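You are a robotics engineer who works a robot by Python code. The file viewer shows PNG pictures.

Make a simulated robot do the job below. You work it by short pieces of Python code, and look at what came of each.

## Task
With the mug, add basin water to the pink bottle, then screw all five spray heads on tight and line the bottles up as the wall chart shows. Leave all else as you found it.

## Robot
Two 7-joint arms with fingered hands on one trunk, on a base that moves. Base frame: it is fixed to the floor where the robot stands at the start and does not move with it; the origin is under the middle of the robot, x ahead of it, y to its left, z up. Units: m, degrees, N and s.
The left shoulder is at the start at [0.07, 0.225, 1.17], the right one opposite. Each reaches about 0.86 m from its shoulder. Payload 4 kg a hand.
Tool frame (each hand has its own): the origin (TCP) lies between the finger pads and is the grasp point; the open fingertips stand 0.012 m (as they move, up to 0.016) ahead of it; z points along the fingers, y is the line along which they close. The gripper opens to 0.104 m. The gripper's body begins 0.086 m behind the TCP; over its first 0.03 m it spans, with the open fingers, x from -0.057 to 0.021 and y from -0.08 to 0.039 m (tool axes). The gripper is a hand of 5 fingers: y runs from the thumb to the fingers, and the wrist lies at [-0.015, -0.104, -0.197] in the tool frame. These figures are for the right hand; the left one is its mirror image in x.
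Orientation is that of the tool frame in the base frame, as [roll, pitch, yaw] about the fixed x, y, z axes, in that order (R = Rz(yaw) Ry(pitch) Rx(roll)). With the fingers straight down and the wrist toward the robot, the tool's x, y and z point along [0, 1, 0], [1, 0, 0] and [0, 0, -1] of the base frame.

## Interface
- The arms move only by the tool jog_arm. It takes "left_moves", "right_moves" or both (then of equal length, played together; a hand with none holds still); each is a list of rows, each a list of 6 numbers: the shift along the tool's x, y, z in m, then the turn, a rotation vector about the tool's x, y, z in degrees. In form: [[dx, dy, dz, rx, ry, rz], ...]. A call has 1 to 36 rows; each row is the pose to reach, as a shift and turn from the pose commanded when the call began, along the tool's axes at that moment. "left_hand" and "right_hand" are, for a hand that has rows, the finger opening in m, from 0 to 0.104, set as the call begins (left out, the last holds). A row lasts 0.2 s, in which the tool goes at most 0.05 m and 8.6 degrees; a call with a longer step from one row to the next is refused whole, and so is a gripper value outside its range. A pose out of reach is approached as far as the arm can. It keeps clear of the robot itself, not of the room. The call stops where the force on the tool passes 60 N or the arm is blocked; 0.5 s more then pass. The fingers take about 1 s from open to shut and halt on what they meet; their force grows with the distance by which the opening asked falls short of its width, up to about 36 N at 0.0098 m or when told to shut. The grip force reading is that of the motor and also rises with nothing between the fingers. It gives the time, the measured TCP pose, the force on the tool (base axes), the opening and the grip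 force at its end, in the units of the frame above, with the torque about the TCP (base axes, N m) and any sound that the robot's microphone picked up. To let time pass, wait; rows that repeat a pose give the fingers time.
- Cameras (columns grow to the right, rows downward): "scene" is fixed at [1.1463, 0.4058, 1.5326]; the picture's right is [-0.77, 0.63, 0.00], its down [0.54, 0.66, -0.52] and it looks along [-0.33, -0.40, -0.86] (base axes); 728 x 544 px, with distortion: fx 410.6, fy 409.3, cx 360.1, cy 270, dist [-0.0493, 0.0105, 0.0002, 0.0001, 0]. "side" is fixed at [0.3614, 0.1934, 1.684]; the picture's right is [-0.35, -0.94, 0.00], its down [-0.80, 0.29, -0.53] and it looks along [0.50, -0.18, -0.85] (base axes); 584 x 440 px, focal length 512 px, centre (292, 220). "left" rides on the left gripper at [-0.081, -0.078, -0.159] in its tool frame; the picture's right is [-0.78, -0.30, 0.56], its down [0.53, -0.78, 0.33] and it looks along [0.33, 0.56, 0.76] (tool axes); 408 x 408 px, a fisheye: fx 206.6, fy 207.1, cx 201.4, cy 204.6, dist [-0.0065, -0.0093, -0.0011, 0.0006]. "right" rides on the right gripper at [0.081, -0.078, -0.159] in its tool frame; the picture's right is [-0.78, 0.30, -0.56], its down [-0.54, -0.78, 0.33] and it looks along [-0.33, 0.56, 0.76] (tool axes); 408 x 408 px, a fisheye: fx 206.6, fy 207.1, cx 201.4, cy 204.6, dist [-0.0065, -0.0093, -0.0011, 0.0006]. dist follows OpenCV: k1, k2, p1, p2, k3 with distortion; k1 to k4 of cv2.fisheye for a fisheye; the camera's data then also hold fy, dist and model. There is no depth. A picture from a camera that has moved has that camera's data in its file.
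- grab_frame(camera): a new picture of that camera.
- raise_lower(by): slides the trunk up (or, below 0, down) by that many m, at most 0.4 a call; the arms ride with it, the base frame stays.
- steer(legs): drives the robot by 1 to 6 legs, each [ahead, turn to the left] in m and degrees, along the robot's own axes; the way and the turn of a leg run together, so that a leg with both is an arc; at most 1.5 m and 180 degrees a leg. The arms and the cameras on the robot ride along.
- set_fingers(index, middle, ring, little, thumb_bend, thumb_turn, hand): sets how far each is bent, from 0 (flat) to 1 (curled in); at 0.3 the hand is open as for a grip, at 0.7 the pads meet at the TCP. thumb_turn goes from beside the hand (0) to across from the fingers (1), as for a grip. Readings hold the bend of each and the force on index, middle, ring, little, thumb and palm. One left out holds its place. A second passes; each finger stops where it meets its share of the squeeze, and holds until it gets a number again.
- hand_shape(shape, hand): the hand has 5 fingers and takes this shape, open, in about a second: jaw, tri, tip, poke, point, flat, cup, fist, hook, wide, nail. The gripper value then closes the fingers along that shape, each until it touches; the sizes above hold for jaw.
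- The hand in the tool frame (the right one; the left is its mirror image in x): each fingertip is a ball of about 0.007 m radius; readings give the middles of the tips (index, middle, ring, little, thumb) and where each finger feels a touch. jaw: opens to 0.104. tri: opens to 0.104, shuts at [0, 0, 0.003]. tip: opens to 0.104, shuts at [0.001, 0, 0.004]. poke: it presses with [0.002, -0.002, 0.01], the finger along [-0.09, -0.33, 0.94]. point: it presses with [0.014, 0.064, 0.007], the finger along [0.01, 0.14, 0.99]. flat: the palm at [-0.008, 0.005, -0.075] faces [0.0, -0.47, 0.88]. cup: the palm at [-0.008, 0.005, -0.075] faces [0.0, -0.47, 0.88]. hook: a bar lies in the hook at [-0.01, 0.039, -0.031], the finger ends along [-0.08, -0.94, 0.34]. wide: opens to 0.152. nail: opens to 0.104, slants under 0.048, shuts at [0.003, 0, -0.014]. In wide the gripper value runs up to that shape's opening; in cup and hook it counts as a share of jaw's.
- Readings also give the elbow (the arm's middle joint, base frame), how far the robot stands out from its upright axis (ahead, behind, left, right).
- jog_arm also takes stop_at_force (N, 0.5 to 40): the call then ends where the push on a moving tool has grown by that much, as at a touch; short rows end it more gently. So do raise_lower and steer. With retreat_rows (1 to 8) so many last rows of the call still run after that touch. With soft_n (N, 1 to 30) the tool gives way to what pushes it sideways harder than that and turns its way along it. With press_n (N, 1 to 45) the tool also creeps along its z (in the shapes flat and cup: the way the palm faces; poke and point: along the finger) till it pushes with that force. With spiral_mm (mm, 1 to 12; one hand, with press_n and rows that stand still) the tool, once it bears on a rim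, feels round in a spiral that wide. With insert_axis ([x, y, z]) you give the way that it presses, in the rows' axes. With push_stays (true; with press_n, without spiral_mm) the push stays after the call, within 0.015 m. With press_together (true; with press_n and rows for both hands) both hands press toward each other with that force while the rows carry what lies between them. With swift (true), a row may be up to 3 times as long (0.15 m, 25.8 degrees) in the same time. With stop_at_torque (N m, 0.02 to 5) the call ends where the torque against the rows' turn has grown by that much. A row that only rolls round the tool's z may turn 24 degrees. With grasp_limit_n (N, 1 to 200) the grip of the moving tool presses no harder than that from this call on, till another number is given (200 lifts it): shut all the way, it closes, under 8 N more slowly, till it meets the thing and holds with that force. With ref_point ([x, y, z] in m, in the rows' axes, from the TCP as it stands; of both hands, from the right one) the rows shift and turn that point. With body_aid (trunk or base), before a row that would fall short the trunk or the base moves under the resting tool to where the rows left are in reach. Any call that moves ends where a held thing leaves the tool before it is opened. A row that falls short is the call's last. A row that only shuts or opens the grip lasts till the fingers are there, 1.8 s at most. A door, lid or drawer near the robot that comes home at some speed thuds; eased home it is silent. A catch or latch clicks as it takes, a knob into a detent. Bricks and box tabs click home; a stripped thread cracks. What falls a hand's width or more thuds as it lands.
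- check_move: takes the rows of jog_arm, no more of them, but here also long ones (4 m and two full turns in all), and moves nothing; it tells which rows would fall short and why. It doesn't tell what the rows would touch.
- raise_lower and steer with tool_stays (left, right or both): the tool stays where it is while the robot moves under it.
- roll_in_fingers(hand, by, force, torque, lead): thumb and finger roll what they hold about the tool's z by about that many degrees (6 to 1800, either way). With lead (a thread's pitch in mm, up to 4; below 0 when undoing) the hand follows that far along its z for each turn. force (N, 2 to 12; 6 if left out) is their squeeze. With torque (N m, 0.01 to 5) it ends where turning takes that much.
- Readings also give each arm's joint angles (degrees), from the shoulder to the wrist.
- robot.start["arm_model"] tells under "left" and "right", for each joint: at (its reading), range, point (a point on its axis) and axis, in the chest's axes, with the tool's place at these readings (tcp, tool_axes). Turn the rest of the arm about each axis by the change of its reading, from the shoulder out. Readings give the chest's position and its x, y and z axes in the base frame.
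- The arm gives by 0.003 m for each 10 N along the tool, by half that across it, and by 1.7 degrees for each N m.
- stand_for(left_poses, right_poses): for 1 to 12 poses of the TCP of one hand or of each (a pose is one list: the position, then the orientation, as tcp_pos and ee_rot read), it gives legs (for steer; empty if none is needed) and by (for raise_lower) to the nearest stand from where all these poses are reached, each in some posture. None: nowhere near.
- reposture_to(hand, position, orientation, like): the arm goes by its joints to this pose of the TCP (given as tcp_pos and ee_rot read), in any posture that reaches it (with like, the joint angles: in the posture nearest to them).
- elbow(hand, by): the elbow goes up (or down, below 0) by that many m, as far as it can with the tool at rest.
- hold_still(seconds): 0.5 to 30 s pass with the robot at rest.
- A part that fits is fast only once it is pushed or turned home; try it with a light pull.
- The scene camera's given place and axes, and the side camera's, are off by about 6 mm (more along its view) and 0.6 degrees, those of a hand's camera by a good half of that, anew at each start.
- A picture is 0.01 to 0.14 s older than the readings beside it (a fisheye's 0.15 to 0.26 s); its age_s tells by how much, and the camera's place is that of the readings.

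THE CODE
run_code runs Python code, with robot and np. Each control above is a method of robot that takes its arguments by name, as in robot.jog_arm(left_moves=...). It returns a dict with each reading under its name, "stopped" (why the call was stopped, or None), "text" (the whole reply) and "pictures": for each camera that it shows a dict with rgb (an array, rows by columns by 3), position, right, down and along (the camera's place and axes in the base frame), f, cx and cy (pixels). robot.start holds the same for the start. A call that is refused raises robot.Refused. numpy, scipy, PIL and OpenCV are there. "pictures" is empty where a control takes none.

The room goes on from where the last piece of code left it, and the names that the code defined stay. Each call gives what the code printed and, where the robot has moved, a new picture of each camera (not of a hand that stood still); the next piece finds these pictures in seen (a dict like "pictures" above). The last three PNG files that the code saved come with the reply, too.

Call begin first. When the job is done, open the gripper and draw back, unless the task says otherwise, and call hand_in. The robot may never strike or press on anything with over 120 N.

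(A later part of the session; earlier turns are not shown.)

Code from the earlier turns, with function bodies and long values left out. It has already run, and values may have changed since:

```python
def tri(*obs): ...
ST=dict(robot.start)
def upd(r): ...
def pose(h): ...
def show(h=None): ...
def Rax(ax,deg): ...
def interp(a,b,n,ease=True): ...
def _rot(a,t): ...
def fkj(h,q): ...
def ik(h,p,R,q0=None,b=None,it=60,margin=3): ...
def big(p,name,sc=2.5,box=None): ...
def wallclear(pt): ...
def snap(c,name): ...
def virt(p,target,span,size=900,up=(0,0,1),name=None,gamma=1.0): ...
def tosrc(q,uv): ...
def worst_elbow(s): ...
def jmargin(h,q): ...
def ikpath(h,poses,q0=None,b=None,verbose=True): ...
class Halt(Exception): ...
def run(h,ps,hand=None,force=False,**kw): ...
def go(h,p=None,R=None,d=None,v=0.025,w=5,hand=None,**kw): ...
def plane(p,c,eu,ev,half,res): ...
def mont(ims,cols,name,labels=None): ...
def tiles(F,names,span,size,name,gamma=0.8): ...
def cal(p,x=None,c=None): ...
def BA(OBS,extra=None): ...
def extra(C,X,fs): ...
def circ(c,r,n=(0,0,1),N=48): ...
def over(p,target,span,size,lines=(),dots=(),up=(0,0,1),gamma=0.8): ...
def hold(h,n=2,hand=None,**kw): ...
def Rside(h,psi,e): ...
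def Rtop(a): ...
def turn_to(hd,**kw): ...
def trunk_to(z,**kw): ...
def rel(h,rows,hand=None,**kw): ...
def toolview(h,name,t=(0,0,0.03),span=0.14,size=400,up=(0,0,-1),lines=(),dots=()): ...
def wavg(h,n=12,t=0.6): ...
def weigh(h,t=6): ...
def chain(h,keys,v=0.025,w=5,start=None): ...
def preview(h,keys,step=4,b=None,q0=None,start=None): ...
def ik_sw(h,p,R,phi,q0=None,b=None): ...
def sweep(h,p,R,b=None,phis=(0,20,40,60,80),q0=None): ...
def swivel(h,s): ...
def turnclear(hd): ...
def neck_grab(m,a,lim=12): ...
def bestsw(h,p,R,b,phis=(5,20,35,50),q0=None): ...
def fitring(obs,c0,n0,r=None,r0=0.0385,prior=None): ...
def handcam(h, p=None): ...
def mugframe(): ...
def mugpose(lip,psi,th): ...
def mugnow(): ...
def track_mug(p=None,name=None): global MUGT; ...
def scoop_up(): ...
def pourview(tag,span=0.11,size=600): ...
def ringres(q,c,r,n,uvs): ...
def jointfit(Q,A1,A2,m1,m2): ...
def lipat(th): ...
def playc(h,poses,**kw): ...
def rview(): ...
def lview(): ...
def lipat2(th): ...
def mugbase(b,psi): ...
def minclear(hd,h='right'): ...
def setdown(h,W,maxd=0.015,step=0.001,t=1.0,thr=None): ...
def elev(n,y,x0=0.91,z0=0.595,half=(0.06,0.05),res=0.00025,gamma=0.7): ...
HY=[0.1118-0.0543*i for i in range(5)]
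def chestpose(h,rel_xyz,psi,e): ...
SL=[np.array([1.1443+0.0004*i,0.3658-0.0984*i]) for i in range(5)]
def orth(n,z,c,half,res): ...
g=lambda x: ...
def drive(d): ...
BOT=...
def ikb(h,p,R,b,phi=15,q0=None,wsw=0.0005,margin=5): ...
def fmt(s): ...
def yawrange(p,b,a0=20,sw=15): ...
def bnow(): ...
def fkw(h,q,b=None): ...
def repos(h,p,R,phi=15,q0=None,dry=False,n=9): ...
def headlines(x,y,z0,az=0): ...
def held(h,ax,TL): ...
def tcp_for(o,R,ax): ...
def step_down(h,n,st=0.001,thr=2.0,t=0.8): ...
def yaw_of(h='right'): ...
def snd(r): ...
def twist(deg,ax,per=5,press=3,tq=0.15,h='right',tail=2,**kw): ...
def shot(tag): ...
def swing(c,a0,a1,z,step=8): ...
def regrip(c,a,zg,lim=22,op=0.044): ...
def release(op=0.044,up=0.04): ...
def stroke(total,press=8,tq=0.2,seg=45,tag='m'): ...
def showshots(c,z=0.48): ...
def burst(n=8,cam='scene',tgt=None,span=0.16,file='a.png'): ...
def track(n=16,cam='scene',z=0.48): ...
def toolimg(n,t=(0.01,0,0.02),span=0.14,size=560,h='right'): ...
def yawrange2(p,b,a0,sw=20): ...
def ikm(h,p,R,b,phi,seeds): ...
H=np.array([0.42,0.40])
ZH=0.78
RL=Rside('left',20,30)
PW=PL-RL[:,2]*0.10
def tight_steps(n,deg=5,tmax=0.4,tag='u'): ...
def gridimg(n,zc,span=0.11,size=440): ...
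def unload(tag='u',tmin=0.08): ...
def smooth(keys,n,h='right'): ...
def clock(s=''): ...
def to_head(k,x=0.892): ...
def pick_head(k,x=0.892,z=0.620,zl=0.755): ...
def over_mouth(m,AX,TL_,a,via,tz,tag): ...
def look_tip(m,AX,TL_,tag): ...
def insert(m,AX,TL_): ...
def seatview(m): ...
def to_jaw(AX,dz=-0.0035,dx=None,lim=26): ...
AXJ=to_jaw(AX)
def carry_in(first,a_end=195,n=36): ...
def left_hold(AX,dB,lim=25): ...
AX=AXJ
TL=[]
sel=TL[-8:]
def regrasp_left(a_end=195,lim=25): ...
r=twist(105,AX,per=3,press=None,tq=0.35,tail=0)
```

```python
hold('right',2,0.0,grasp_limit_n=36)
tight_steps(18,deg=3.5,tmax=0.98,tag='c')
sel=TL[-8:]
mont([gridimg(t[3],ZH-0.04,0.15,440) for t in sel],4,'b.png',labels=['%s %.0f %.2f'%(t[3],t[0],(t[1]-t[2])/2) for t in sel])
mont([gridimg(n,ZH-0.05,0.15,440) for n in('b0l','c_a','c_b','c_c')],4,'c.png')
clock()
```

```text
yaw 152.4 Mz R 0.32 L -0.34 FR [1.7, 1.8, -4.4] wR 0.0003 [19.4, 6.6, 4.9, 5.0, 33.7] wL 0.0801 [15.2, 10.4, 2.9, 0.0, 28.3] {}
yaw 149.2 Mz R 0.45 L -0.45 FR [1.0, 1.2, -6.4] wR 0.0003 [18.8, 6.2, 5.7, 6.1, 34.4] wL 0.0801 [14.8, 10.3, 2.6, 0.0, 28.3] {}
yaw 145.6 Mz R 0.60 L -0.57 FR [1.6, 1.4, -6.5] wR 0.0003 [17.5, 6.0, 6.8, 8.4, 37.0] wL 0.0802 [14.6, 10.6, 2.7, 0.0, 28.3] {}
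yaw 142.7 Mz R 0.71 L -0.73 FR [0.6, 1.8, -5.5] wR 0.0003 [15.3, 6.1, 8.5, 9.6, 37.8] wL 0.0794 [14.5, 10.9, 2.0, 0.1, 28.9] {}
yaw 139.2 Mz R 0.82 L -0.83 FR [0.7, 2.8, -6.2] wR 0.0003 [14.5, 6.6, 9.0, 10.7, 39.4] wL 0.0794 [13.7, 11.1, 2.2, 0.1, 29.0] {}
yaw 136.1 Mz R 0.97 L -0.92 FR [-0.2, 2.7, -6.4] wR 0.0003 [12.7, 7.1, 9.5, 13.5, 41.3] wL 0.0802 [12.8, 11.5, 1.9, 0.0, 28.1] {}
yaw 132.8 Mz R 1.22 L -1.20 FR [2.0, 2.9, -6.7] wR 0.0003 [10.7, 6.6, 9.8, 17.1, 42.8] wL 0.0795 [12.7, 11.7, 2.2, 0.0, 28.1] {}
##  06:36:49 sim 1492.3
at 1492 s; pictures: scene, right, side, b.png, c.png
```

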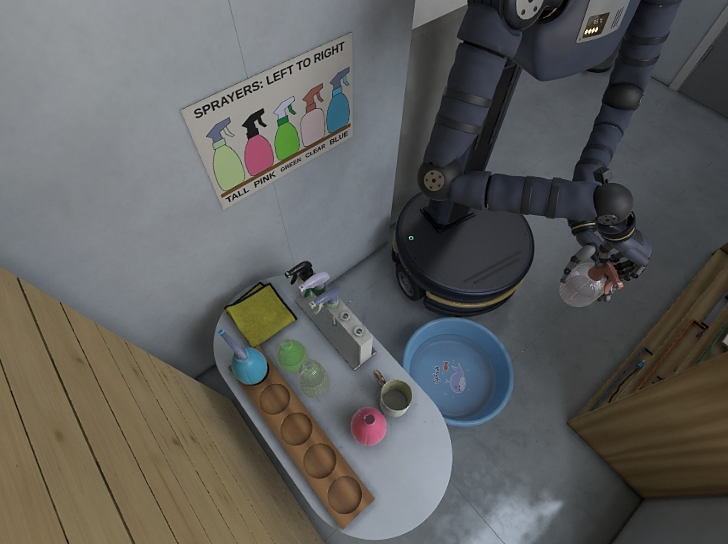

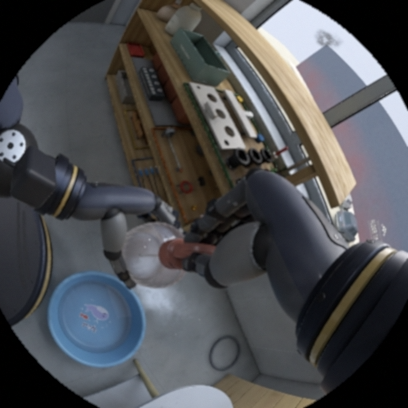

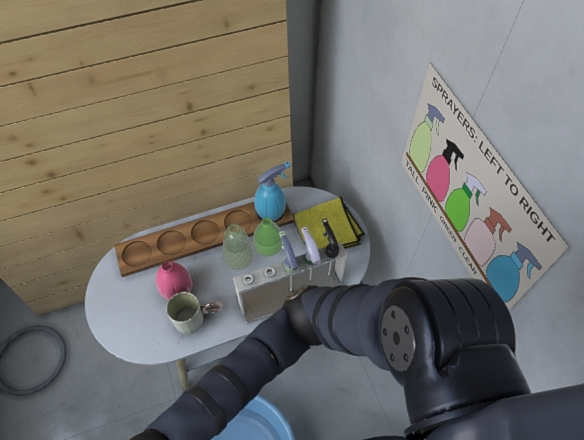

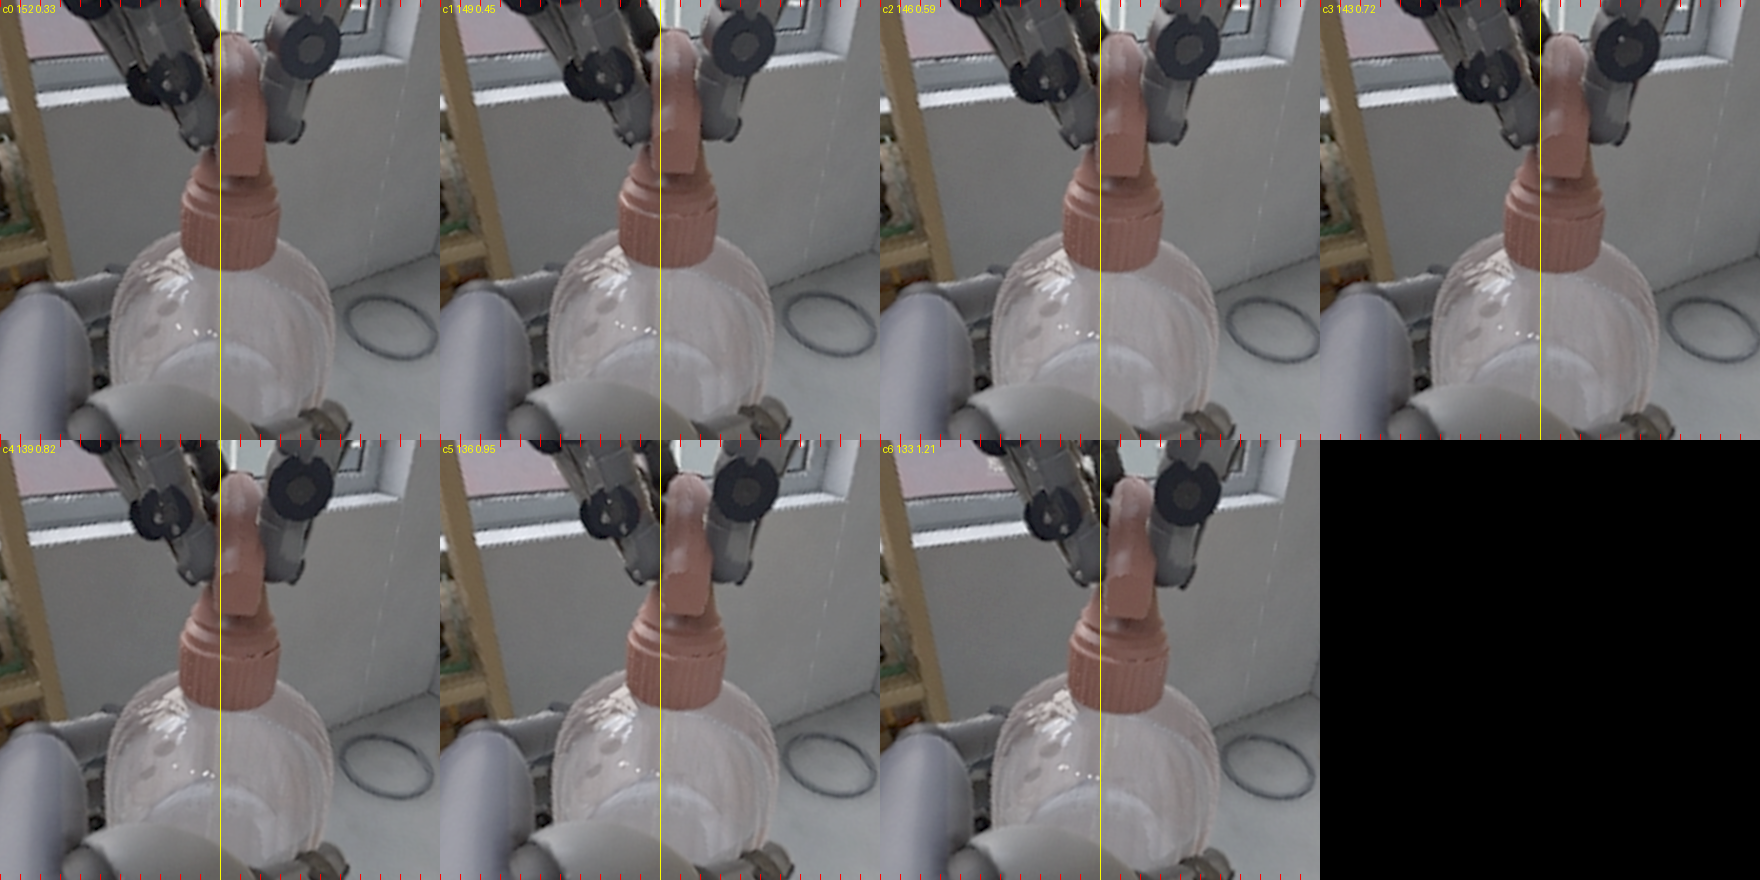

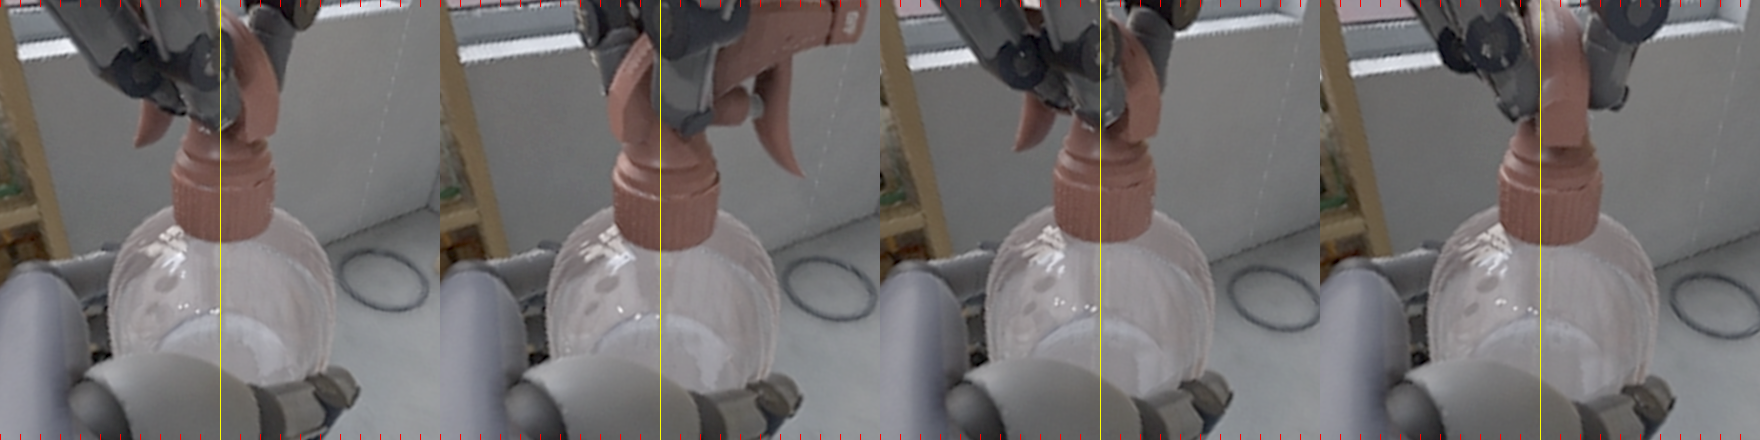

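```python
def finish_left(tag):
    t=(TL[-1][1]-TL[-1][2])/2
    twist(-t*14,AX,per=3,press=None,tq=None,tail=0); tight_steps(1,deg=-2,tmax=9,tag=tag); unload(tag)
    hold('right',1,0.0,grasp_limit_n=27); hold('left',4,0.125); f=weigh('right',0.5); print('hangs',f,ST['right_finger forces'])
    go('left',PW,RL,v=0.025)
def carry_out(i,a,AX,zc=0.80,tz=1.08,via=(1.03,0.19)):
    run('right',smooth([([0.58,0.44,0.785],Rtop(100)),([0.80,0.37,zc],Rtop(55)),([via[0],via[1],zc],Rtop(25))],36))
    trunk_to(tz,tool_stays='right')
    R=Rtop(a); tg=np.array([SL[i][0],SL[i][1],zc])-R@np.array([AX[0],AX[1],0])
    run('right',smooth([(tg,R)],max(8,int(np.linalg.norm(tg-pose('right')[0])/0.015)))); return tg,R
finish_left('c'); snap('right','d0'); snap('left','d0l')
tg,R=carry_out(3,28,AX)
r=upd(robot.raise_lower(by=-0.15)); print(weigh('right',0.5)); show('right')
def slotview(i,tag,zb=0.5,f='a.png'):
    snap('right',tag); snap('scene',tag+'s'); snap('side',tag+'d'); c=SL[i]
    L=[circ([c[0],c[1],0.425],0.041),circ([c[0],c[1],zb],0.043),[[c[0],c[1],0.425],[c[0],c[1],0.62]]]
    mont([over(n,[c[0],c[1],0.53],0.26,560,L)['img'] for n in(tag,tag+'s',tag+'d')],3,f)
slotview(3,'d1',0.56,'d1.png'); clock()
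```

```text
yaw 148.6 axis [0.4212 0.3996 0.7345] F [1.9, 1.5, -3.8] M [0.01, -0.1, 0.6] w 0.0003 [16.9, 5.7, 2.9, 8.3, 32.7, 0.0] q [21, 30, -34, 105, 56, -72, -32] {}
yaw 150.6 Mz R 0.51 L -0.49 FR [2.0, 0.3, -4.0] wR 0.0003 [17.5, 5.9, 2.1, 7.6, 33.2] wL 0.081 [16.8, 9.4, 2.7, 0.1, 27.5] {}
yaw 155.0 Mz R 0.23 L -0.20 FR [2.4, -0.4, -2.4] wR 0.0003 [20.3, 5.5, 1.8, 4.6, 32.8] wL 0.0811 [17.1, 9.7, 2.6, 0.0, 27.3] {}
yaw 157.6 Mz R 0.08 L -0.09 FR [2.1, -0.1, -2.4] wR 0.0003 [21.2, 5.6, 1.3, 3.3, 33.5] wL 0.0811 [17.9, 9.9, 2.7, 0.1, 27.2] {}
yaw 159.3 Mz R -0.04 L 0.09 FR [2.8, 0.2, -1.7] wR 0.0003 [21.0, 13.1, 0.9, 1.9, 35.8] wL 0.0811 [17.7, 9.7, 2.5, 0.0, 27.6] {}
hangs [-0.28  0.59 -4.93] [15.5, 6.3, 4.7, 1.7, 29.5, 0.0]
[ 0.05 -0.65 -4.82]
right pos [1.1485, 0.0688, 0.6506] rot [179.7, -0.1, 117.5] F [0.1, 1.3, -5.8] M [0.04, 0.0, 0.02] w 0.0003 gf 26.9 
   q [-15.6, 64.0, 57.3, 51.4, 50.2, -64.0, -8.3] elbow [0.7669, -0.0836, 0.802] ff [16.3, 6.0, 4.5, 2.3, 28.9, 0.1]
t 1522.8 base [0.2389, -0.033, 79.8] chest [0.2395, -0.0349, 0.9296] out [0.488, 0.27, 0.402, 0.933] stopped None
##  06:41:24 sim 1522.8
at 1523 s; pictures: scene, right, left, side, d1.png
```

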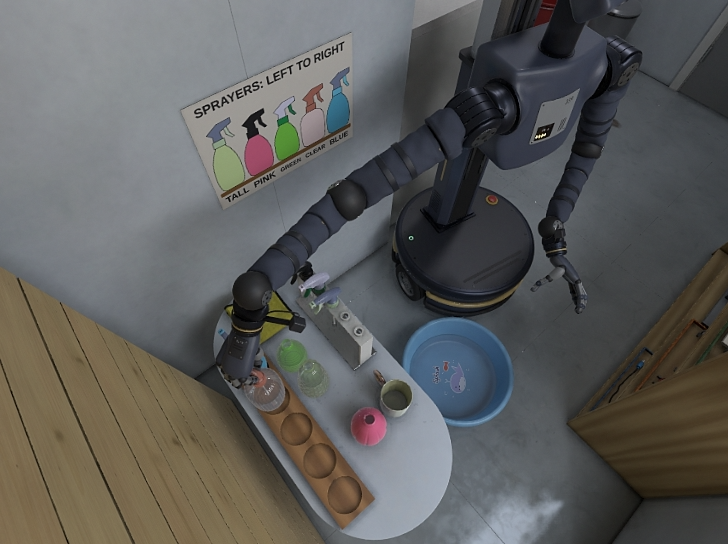

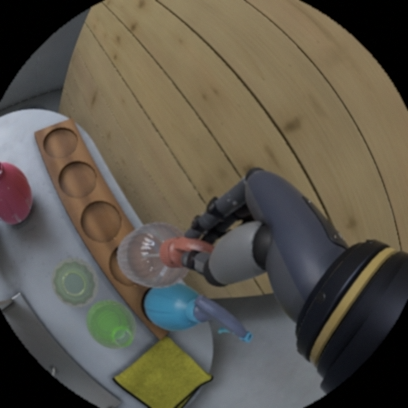

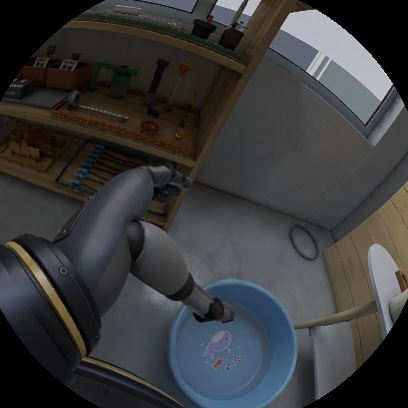

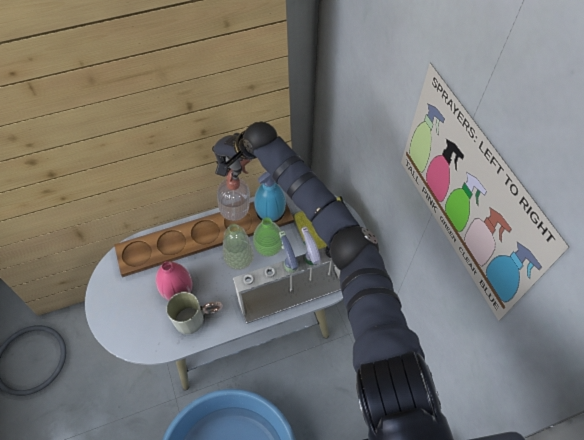

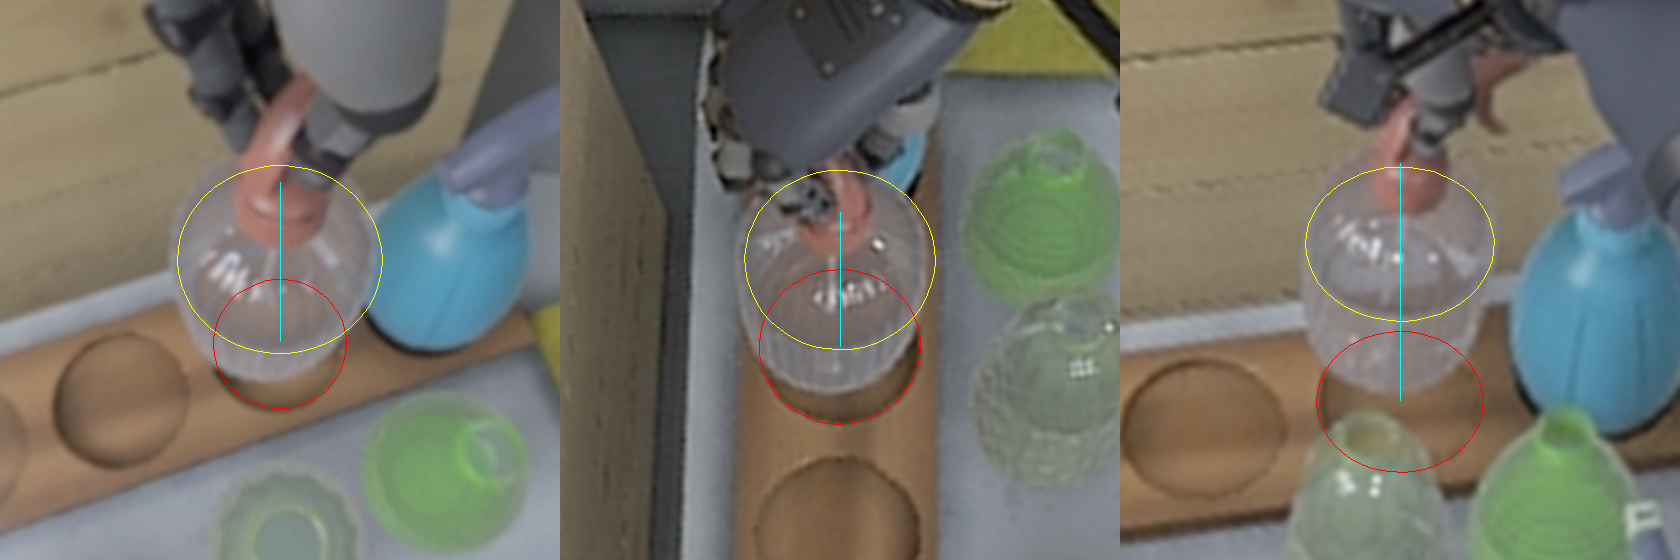

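```python
def place(z1,dxy=(0,0),maxd=0.02):
    p,R=pose('right'); go('right',[p[0]+dxy[0],p[1]+dxy[1],z1],R,v=0.008)
    f=weigh('right',0.5); print('before',f)
    if f[2]<-2: setdown('right',4.5,maxd=maxd,step=0.0015,thr=-0.8,t=0.5)
    print(weigh('right',0.8),ST['right_tcp_pos'])
place(0.603,(-0.003,0.001)); slotview(3,'d2',0.51,'d2.png'); clock()
```

```text
before [-0.22  0.06 -4.55]
down after 10 [0.12 0.35 0.09] [1.1428, 0.0718, 0.5912]
[0.46 0.21 0.12] [1.1427, 0.0717, 0.5912]
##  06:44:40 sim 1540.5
at 1541 s; pictures: scene, right, side, d2.png
```

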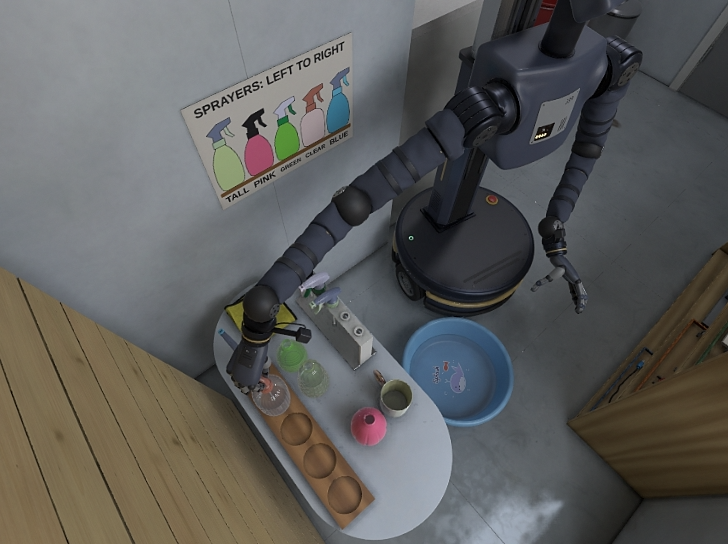

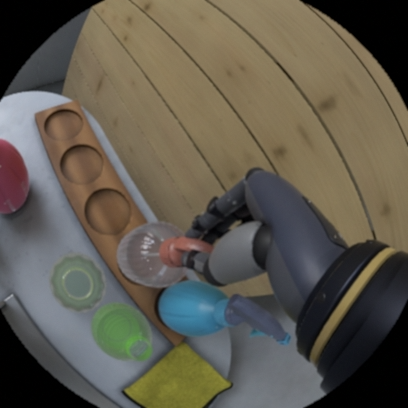

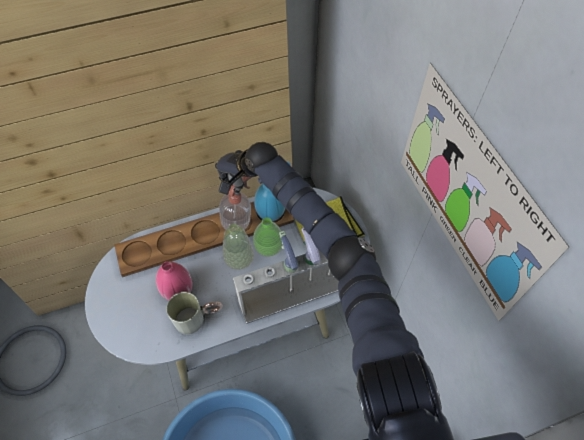

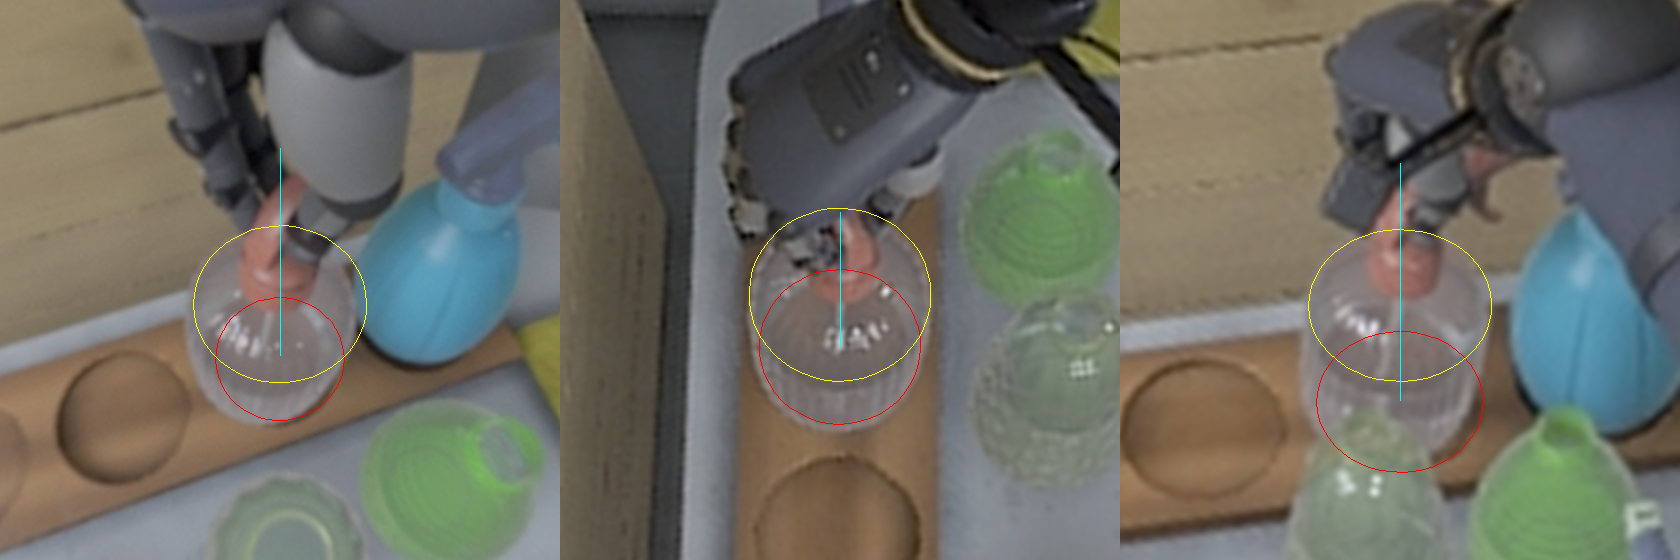

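```python
p,R=pose('right')
go('right',p+[0.001,-0.0005,0.008],Rax('x',-3.5)@R,v=0.003,w=1)
setdown('right',4.5,maxd=0.018,step=0.0015,thr=-0.8,t=0.5); print(weigh('right',0.6),ST['right_tcp_pos'])
slotview(3,'d3',0.51,'d3.png'); clock()
```

```text
down after 6 [ 0.65  0.24 -0.22] [1.1452, 0.0722, 0.5906]
[ 0.3  0.4 -0.2] [1.1436, 0.0701, 0.5895]
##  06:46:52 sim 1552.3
at 1552 s; pictures: scene, right, side, d3.png
```

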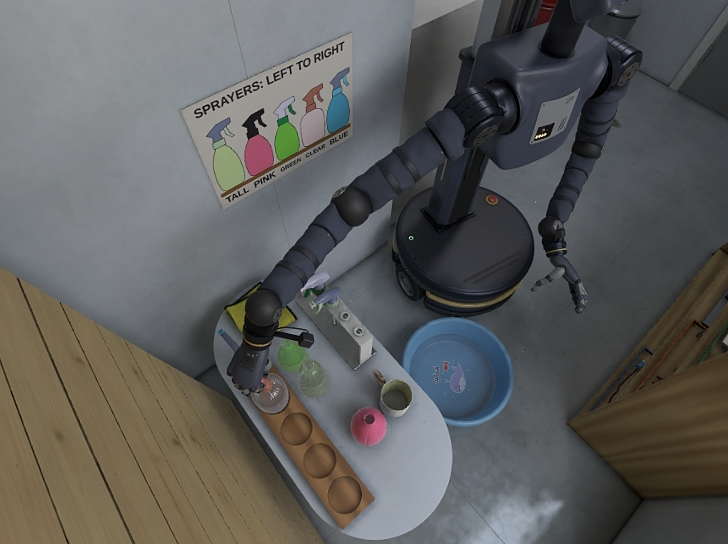

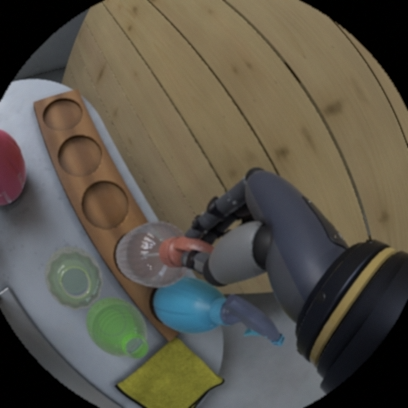

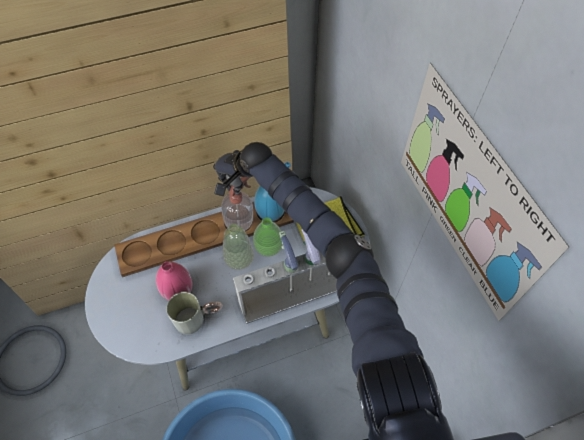

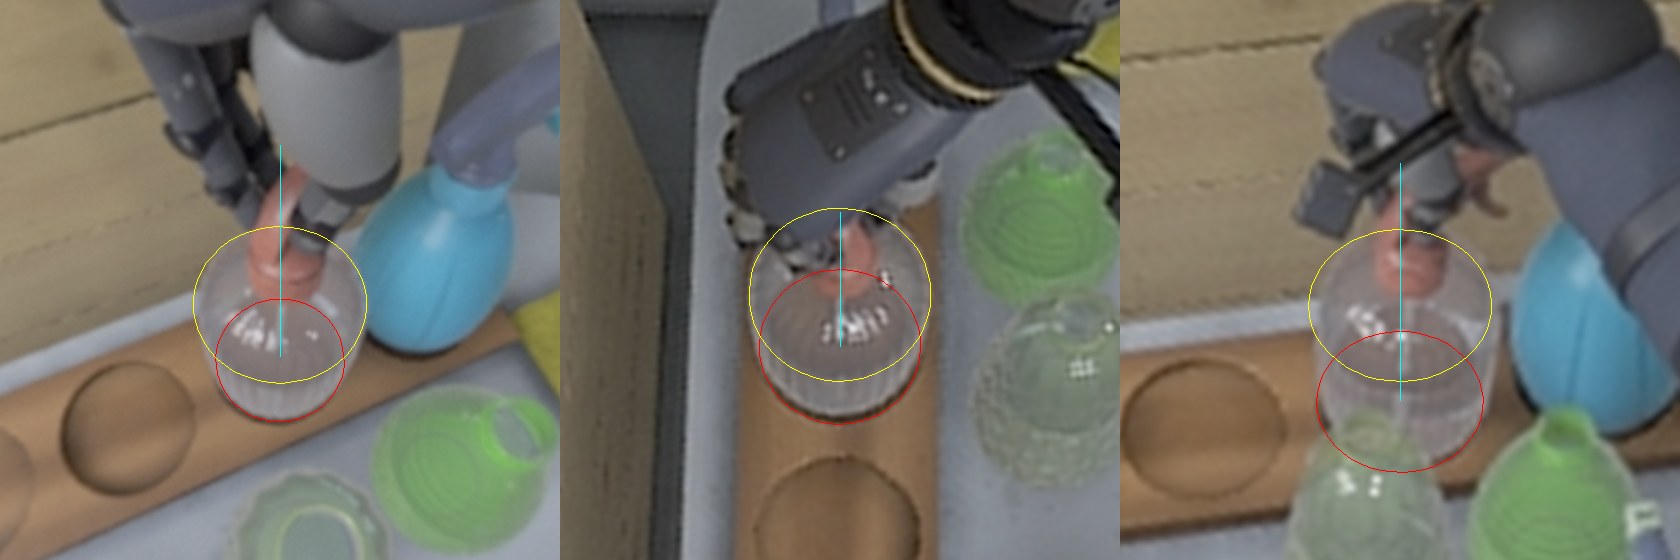

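```python
def let_go(up=0.10):
    hold('right',2,0.0,grasp_limit_n=6); hold('right',4,0.044); print('free',weigh('right',0.5))
    upd(robot.raise_lower(by=up))
let_go(); slotview(3,'d4',0.51,'d4.png')
trunk_to(1.19); upd(robot.hand_shape(shape='tri',hand='right'))
to_head(3,x=0.889); show('right'); snap('right','e0'); snap('side','e0d'); snap('scene','e0s')
L=headlines(0.889,HY[3],0.569)
mont([over(n,[0.9,HY[3],0.60],0.16,560,L)['img'] for n in('e0','e0d','e0s')],3,'e0.png')
Q={n:over(n,[1.042,0.055,0.55],0.2,600,gamma=0.9) for n in('d4s','d4d','d4','d3','d2','e0')}
mont([Q[n]['img'] for n in Q],3,'e1.png',labels=list(Q)); clock()
```

```text
free [0.01 0.01 0.03]
err 0.0000 q [-13, 22, 91, 77, 51, -103, -92] sw 15 el [0.6, -0.1, 0.9] wall 0.22 min z 0.730 elbow wall 0.22
right pos [0.8889, -0.0507, 0.6549] rot [179.9, -0.1, -179.7] F [0.8, -0.6, 1.1] M [0.0, 0.02, -0.01] w 0.0351 gf 0.0 
   q [-14.1, 22.7, 87.3, 62.2, 51.7, -91.3, -100.7] elbow [0.6029, -0.0998, 0.9026] ff [0.1, 0.0, 0.0, 0.1, 0.0, 0.1]
t 1572.2 base [0.2389, -0.033, 79.8] chest [0.2376, -0.035, 1.1906] out [0.489, 0.27, 0.402, 0.72] stopped None
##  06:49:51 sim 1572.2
at 1572 s; pictures: scene, right, left, side, d4.png, e0.png, e1.png
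```

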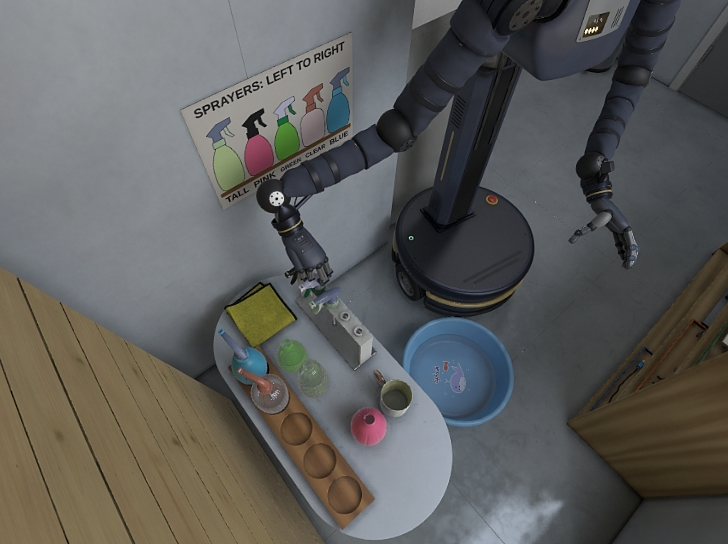

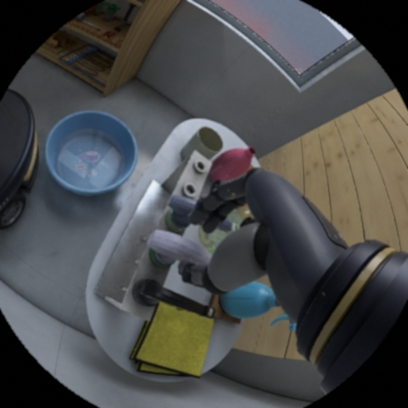

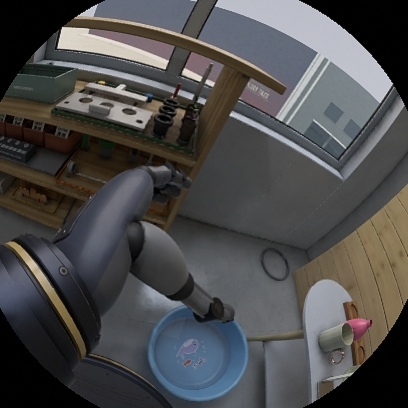

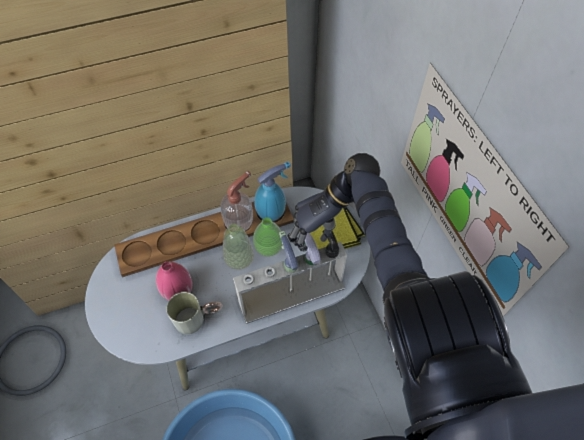

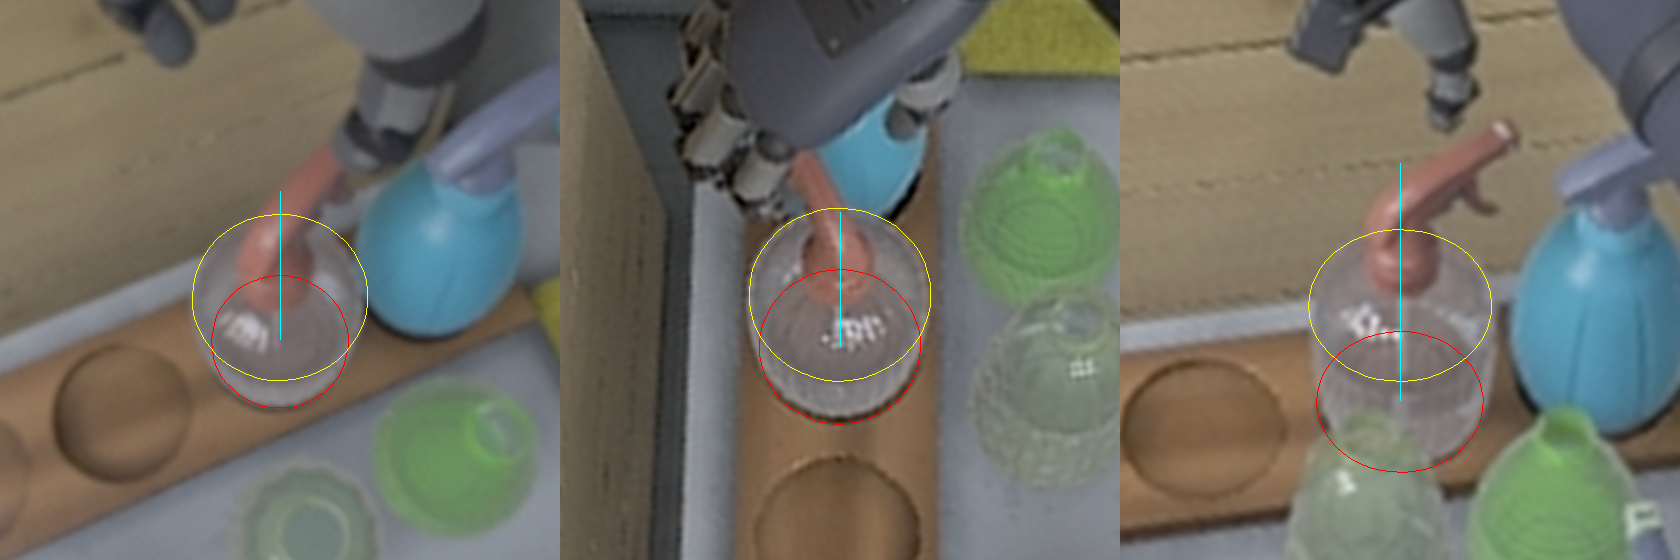

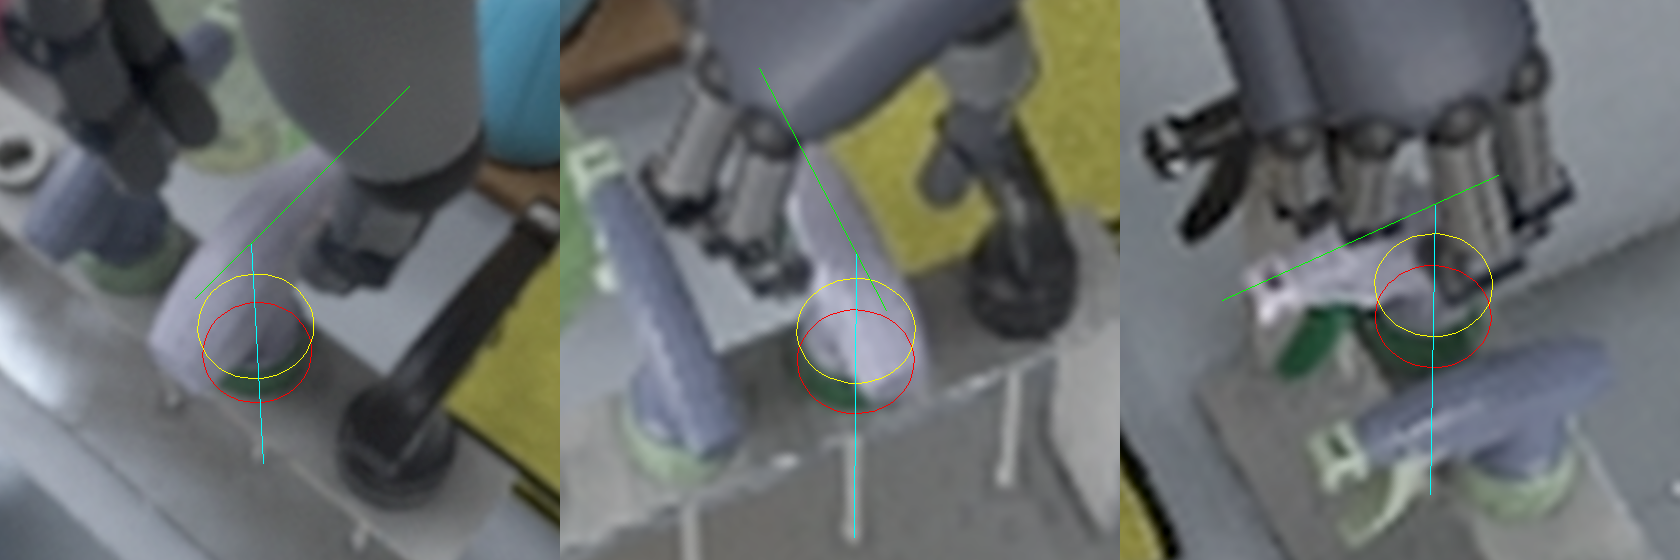

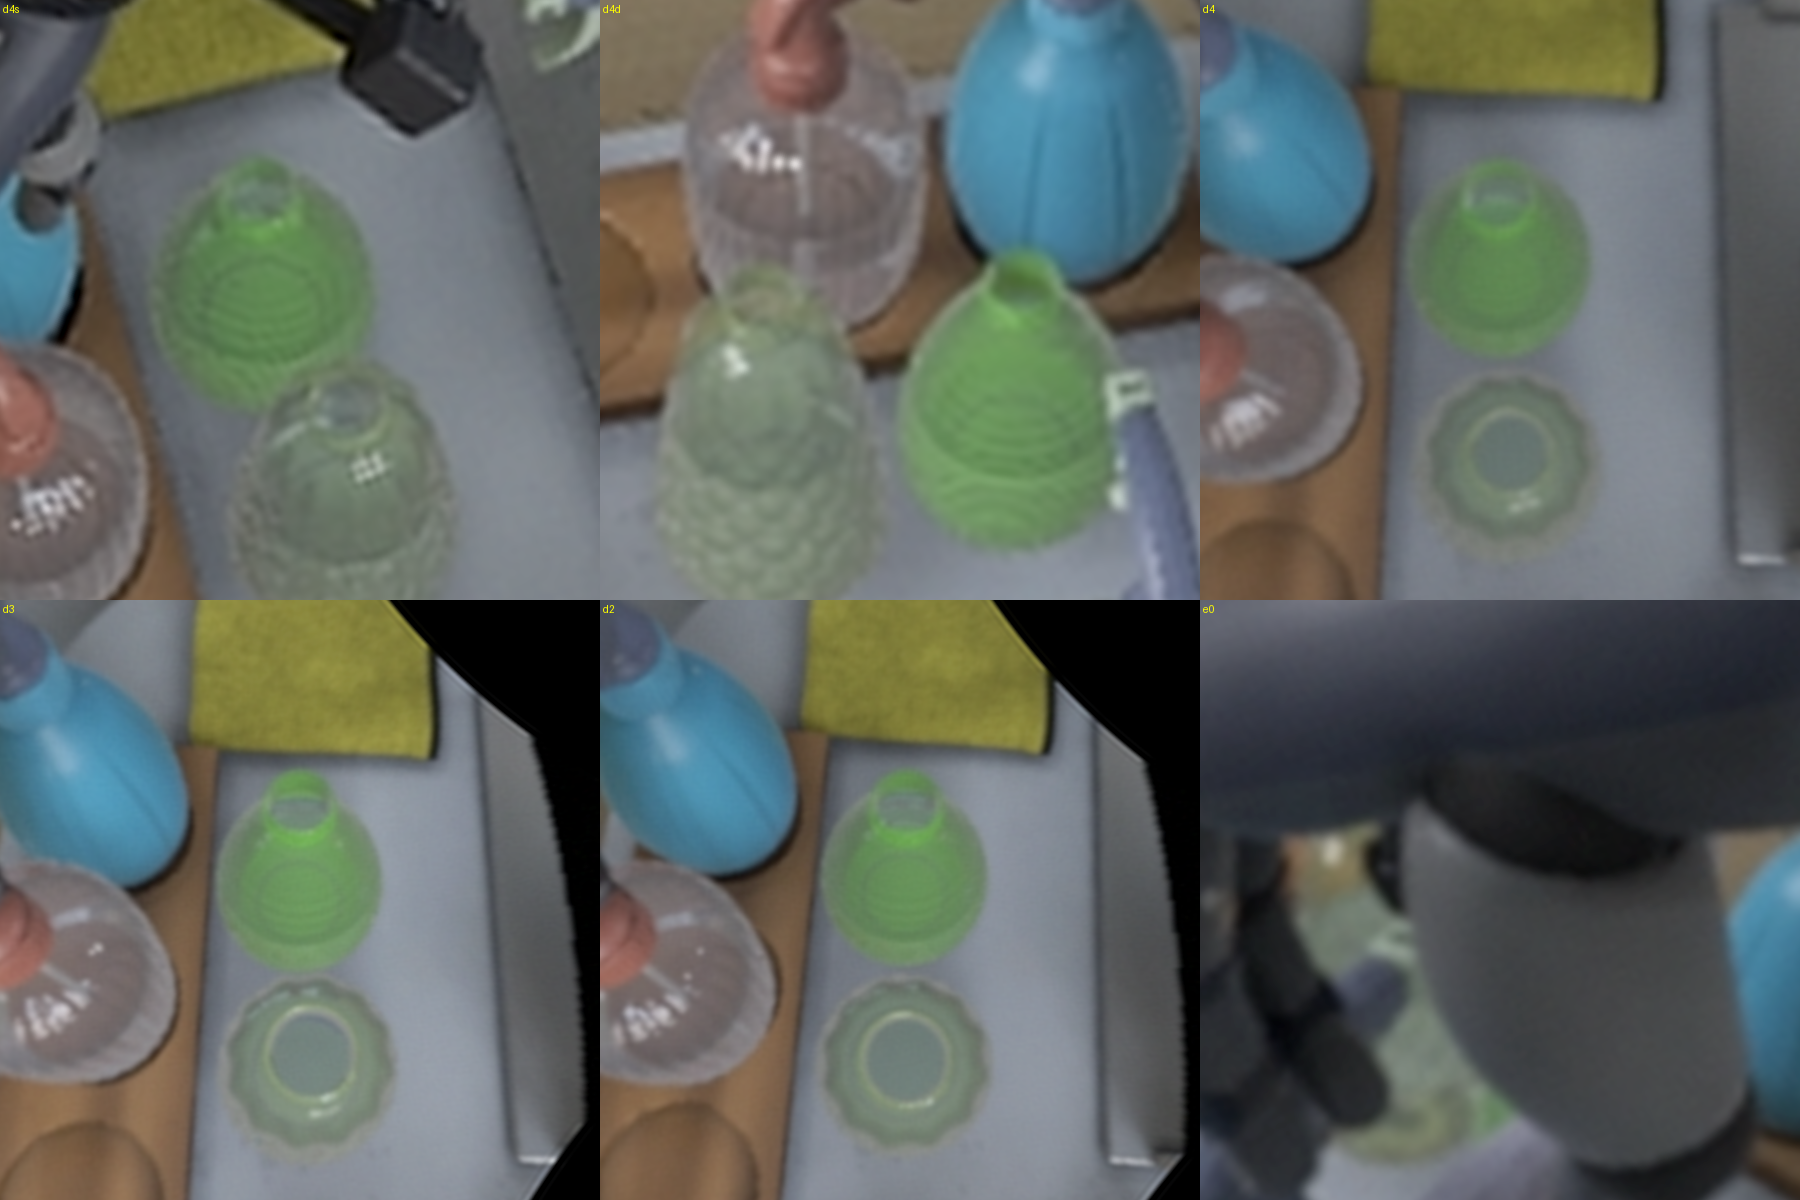

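```python
g=tri((Q['d4s'],(262,193)),(Q['d4d'],(425,279)),(Q['d4'],(300,191)),(Q['d3'],(300,197)),(Q['d2'],(306,199))); print('green',g)
t_=tri((Q['d4s'],(347,400)),(Q['d4d'],(168,292)),(Q['d4'],(309,452)),(Q['d3'],(311,455)),(Q['d2'],(305,458))); print('tall',t_)
BOT['green']=g[0]; BOT['tall']=t_[0]
def simseq(seq,q=None,h='right'):
    # seq of (p,R,trunk z): own IK through tool and trunk moves
    q=np.array(ST[h+'_joint angles']) if q is None else q; a=pose(h); tz=ST['chest position'][2]; b=bnow()
    for p,R,z in seq:
        for k,(pp,RR) in enumerate(interp(a,(np.array(p,float),R),8,ease=False)):
            s=ik(h,pp,RR,q,(b[0],b[1],b[2],tz+(z-tz)*(k+1)/8)); q=s['q']
        print(np.round(p,3),z,'err %.4f'%s['err'],np.round(q).astype(int).tolist(),'el',np.round(s['elbow'],2),'wr',np.round(s['wrist'],2),'worst %.2f'%worst_elbow(s)); a=(np.array(p,float),R); tz=z
    return q
m=BOT['green']; y=HY[3]
simseq([([0.889,y,0.618],Rtop(90),1.19),([0.889,y,0.68],Rtop(90),1.19),([0.889,y,0.755],Rtop(90),1.265),([0.97,-0.015,0.755],Rtop(90),1.265),([0.97,-0.015,0.755],Rtop(90),1.17),([1.02,0.0,0.75],Rtop(90),1.17),([1.02,0.0,0.75],Rtop(90),1.10),([m[0],m[1],0.73],Rtop(92),1.10),([m[0],m[1],0.59],Rtop(92),0.96),([m[0],m[1],0.59],Rtop(0),0.96),([m[0],m[1],0.59],Rtop(-88),0.96)])
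```

```text
green (array([1.0432, 0.0138, 0.5446]), [0.0014, 0.0025, 0.0013, 0.0005, 0.0022])
tall (array([1.0379, 0.1043, 0.5781]), [0.0026, 0.0045, 0.0019, 0.0026, 0.0021])
[ 0.889 -0.051  0.618] 1.19 err 0.0001 [-13, 24, 87, 53, 51, -86, -106] el [ 0.61 -0.1   0.91] wr [ 0.9  -0.16  0.82] worst 0.12
[ 0.889 -0.051  0.68 ] 1.19 err 0.0001 [-15, 22, 88, 68, 52, -94, -97] el [ 0.6 -0.1  0.9] wr [ 0.9  -0.16  0.88] worst 0.08
[ 0.889 -0.051  0.755] 1.265 err 0.0001 [-15, 22, 88, 68, 52, -94, -97] el [ 0.6  -0.1   0.98] wr [ 0.9  -0.16  0.95] worst 0.08
[ 0.97  -0.015  0.755] 1.265 err 0.0000 [-8, 39, 83, 42, 50, -86, -101] el [ 0.69 -0.08  1.02] wr [ 0.98 -0.12  0.95] worst 0.16
[ 0.97  -0.015  0.755] 1.17 err 0.0000 [-11, 38, 86, 62, 51, -100, -89] el [ 0.68 -0.09  0.92] wr [ 0.99 -0.12  0.95] worst 0.11
[1.02 0.   0.75] 1.17 err 0.0000 [-7, 49, 82, 41, 50, -92, -94] el [ 0.73 -0.07  0.97] wr [ 1.03 -0.1   0.95] worst 0.17
[1.02 0.   0.75] 1.1 err 0.0001 [-8, 50, 84, 52, 51, -101, -86] el [ 0.73 -0.08  0.91] wr [ 1.03 -0.1   0.95] worst 0.14
[1.043 0.014 0.73 ] 1.1 err 0.0000 [-4, 57, 79, 36, 50, -95, -93] el [ 0.75 -0.07  0.94] wr [ 1.06 -0.09  0.93] worst 0.19
[1.043 0.014 0.59 ] 0.96 err 0.0000 [-4, 57, 79, 36, 50, -95, -93] el [ 0.75 -0.07  0.8 ] wr [ 1.06 -0.09  0.79] worst 0.19
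[1.043 0.014 0.59 ] 0.96 err 0.0000 [8, 28, 79, 85, -2, -77, -1] el [0.65 0.   0.68] wr [ 0.94 -0.    0.79] worst 0.11
[1.043 0.014 0.59 ] 0.96 err 0.0001 [36, 39, 72, 52, -61, -96, 85] el [0.72 0.1  0.76] wr [1.02 0.12 0.79] worst 0.26
at 1572 s; pictures: none, as the robot has not moved
```

```python
def pick_head2(k,x=0.889,z=0.618,dy=0.0,op=0.036):
    r=go('right',[x,HY[k]+dy,z],Rtop(90),v=0.005,hand=op,stop_at_force=2.5)
    if r['stopped']: show('right'); raise Halt('touch')
    hold('right',4,0.0,grasp_limit_n=4); r=hold('right',2,0.0,grasp_limit_n=12)
    p0,R0=pose('right'); print('grip',p0,ST['right_gripper_width'],ST['right_finger forces'],r.get('right_touch'))
    if not 0.004<ST['right_gripper_width']<0.024: raise Halt('width')
    tc=r['right_touch']; ax=R0.T@(np.array([0.889,HY[k],0.572])-p0); ax[1]=(tc[4][1]+(tc[0][1]+tc[1][1])/2)/2
    r=rel('right',[[0,0,-0.06*(i+1)/12,0,0,0] for i in range(12)],stop_at_force=2.5)
    if r['stopped']: show('right'); raise Halt('caught')
    print('AX',ax); return ax
AX=pick_head2(3,dy=0.0005)
r=upd(robot.raise_lower(by=0.08,stop_at_force=2.5))
if r['stopped']: raise Halt(r['stopped'])
z=ST['right_tcp_pos'][2]; print(z)
go('right',[0.97,-0.015,z],Rtop(90),v=0.02); trunk_to(1.18,tool_stays='right')
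go('right',[1.02,0.0,0.745],Rtop(90),v=0.02); trunk_to(1.10,tool_stays='right')
R=Rtop(92); go('right',tcp_for(m+[0,0,0.116+0.018],R,AX),R,v=0.012); show('right')
look_tip(m,AX,0.116,'f1'); import shutil; shutil.copy('a.png','f1.png'); clock()
```

```text
grip [ 0.8889 -0.0516  0.6181] 0.014 [5.7, 5.7, 0.0, 0.0, 11.4, 0.0] [[0.0087, 0.0098, 0.0037], [-0.0077, 0.0076, 0.0037], None, None, [0.0001, -0.0098, 0.0029]]
AX [ 0.0001 -0.0006  0.0461]
0.7583
right pos [1.0432, 0.0135, 0.7232] rot [-179.9, -0.3, -178.6] F [0.2, 1.3, -0.9] M [0.01, 0.02, -0.03] w 0.0142 gf 11.9 
   q [-3.8, 56.6, 79.4, 35.3, 49.5, -94.3, -93.6] elbow [0.749, -0.0646, 0.9352] ff [5.9, 5.6, 0.1, 0.0, 11.4, 0.0]
t 1596.9 base [0.2389, -0.033, 79.8] chest [0.2379, -0.0353, 1.1001] out [0.488, 0.27, 0.401, 0.865] stopped None
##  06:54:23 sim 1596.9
at 1597 s; pictures: scene, right, left, side, a.png, f1.png
```

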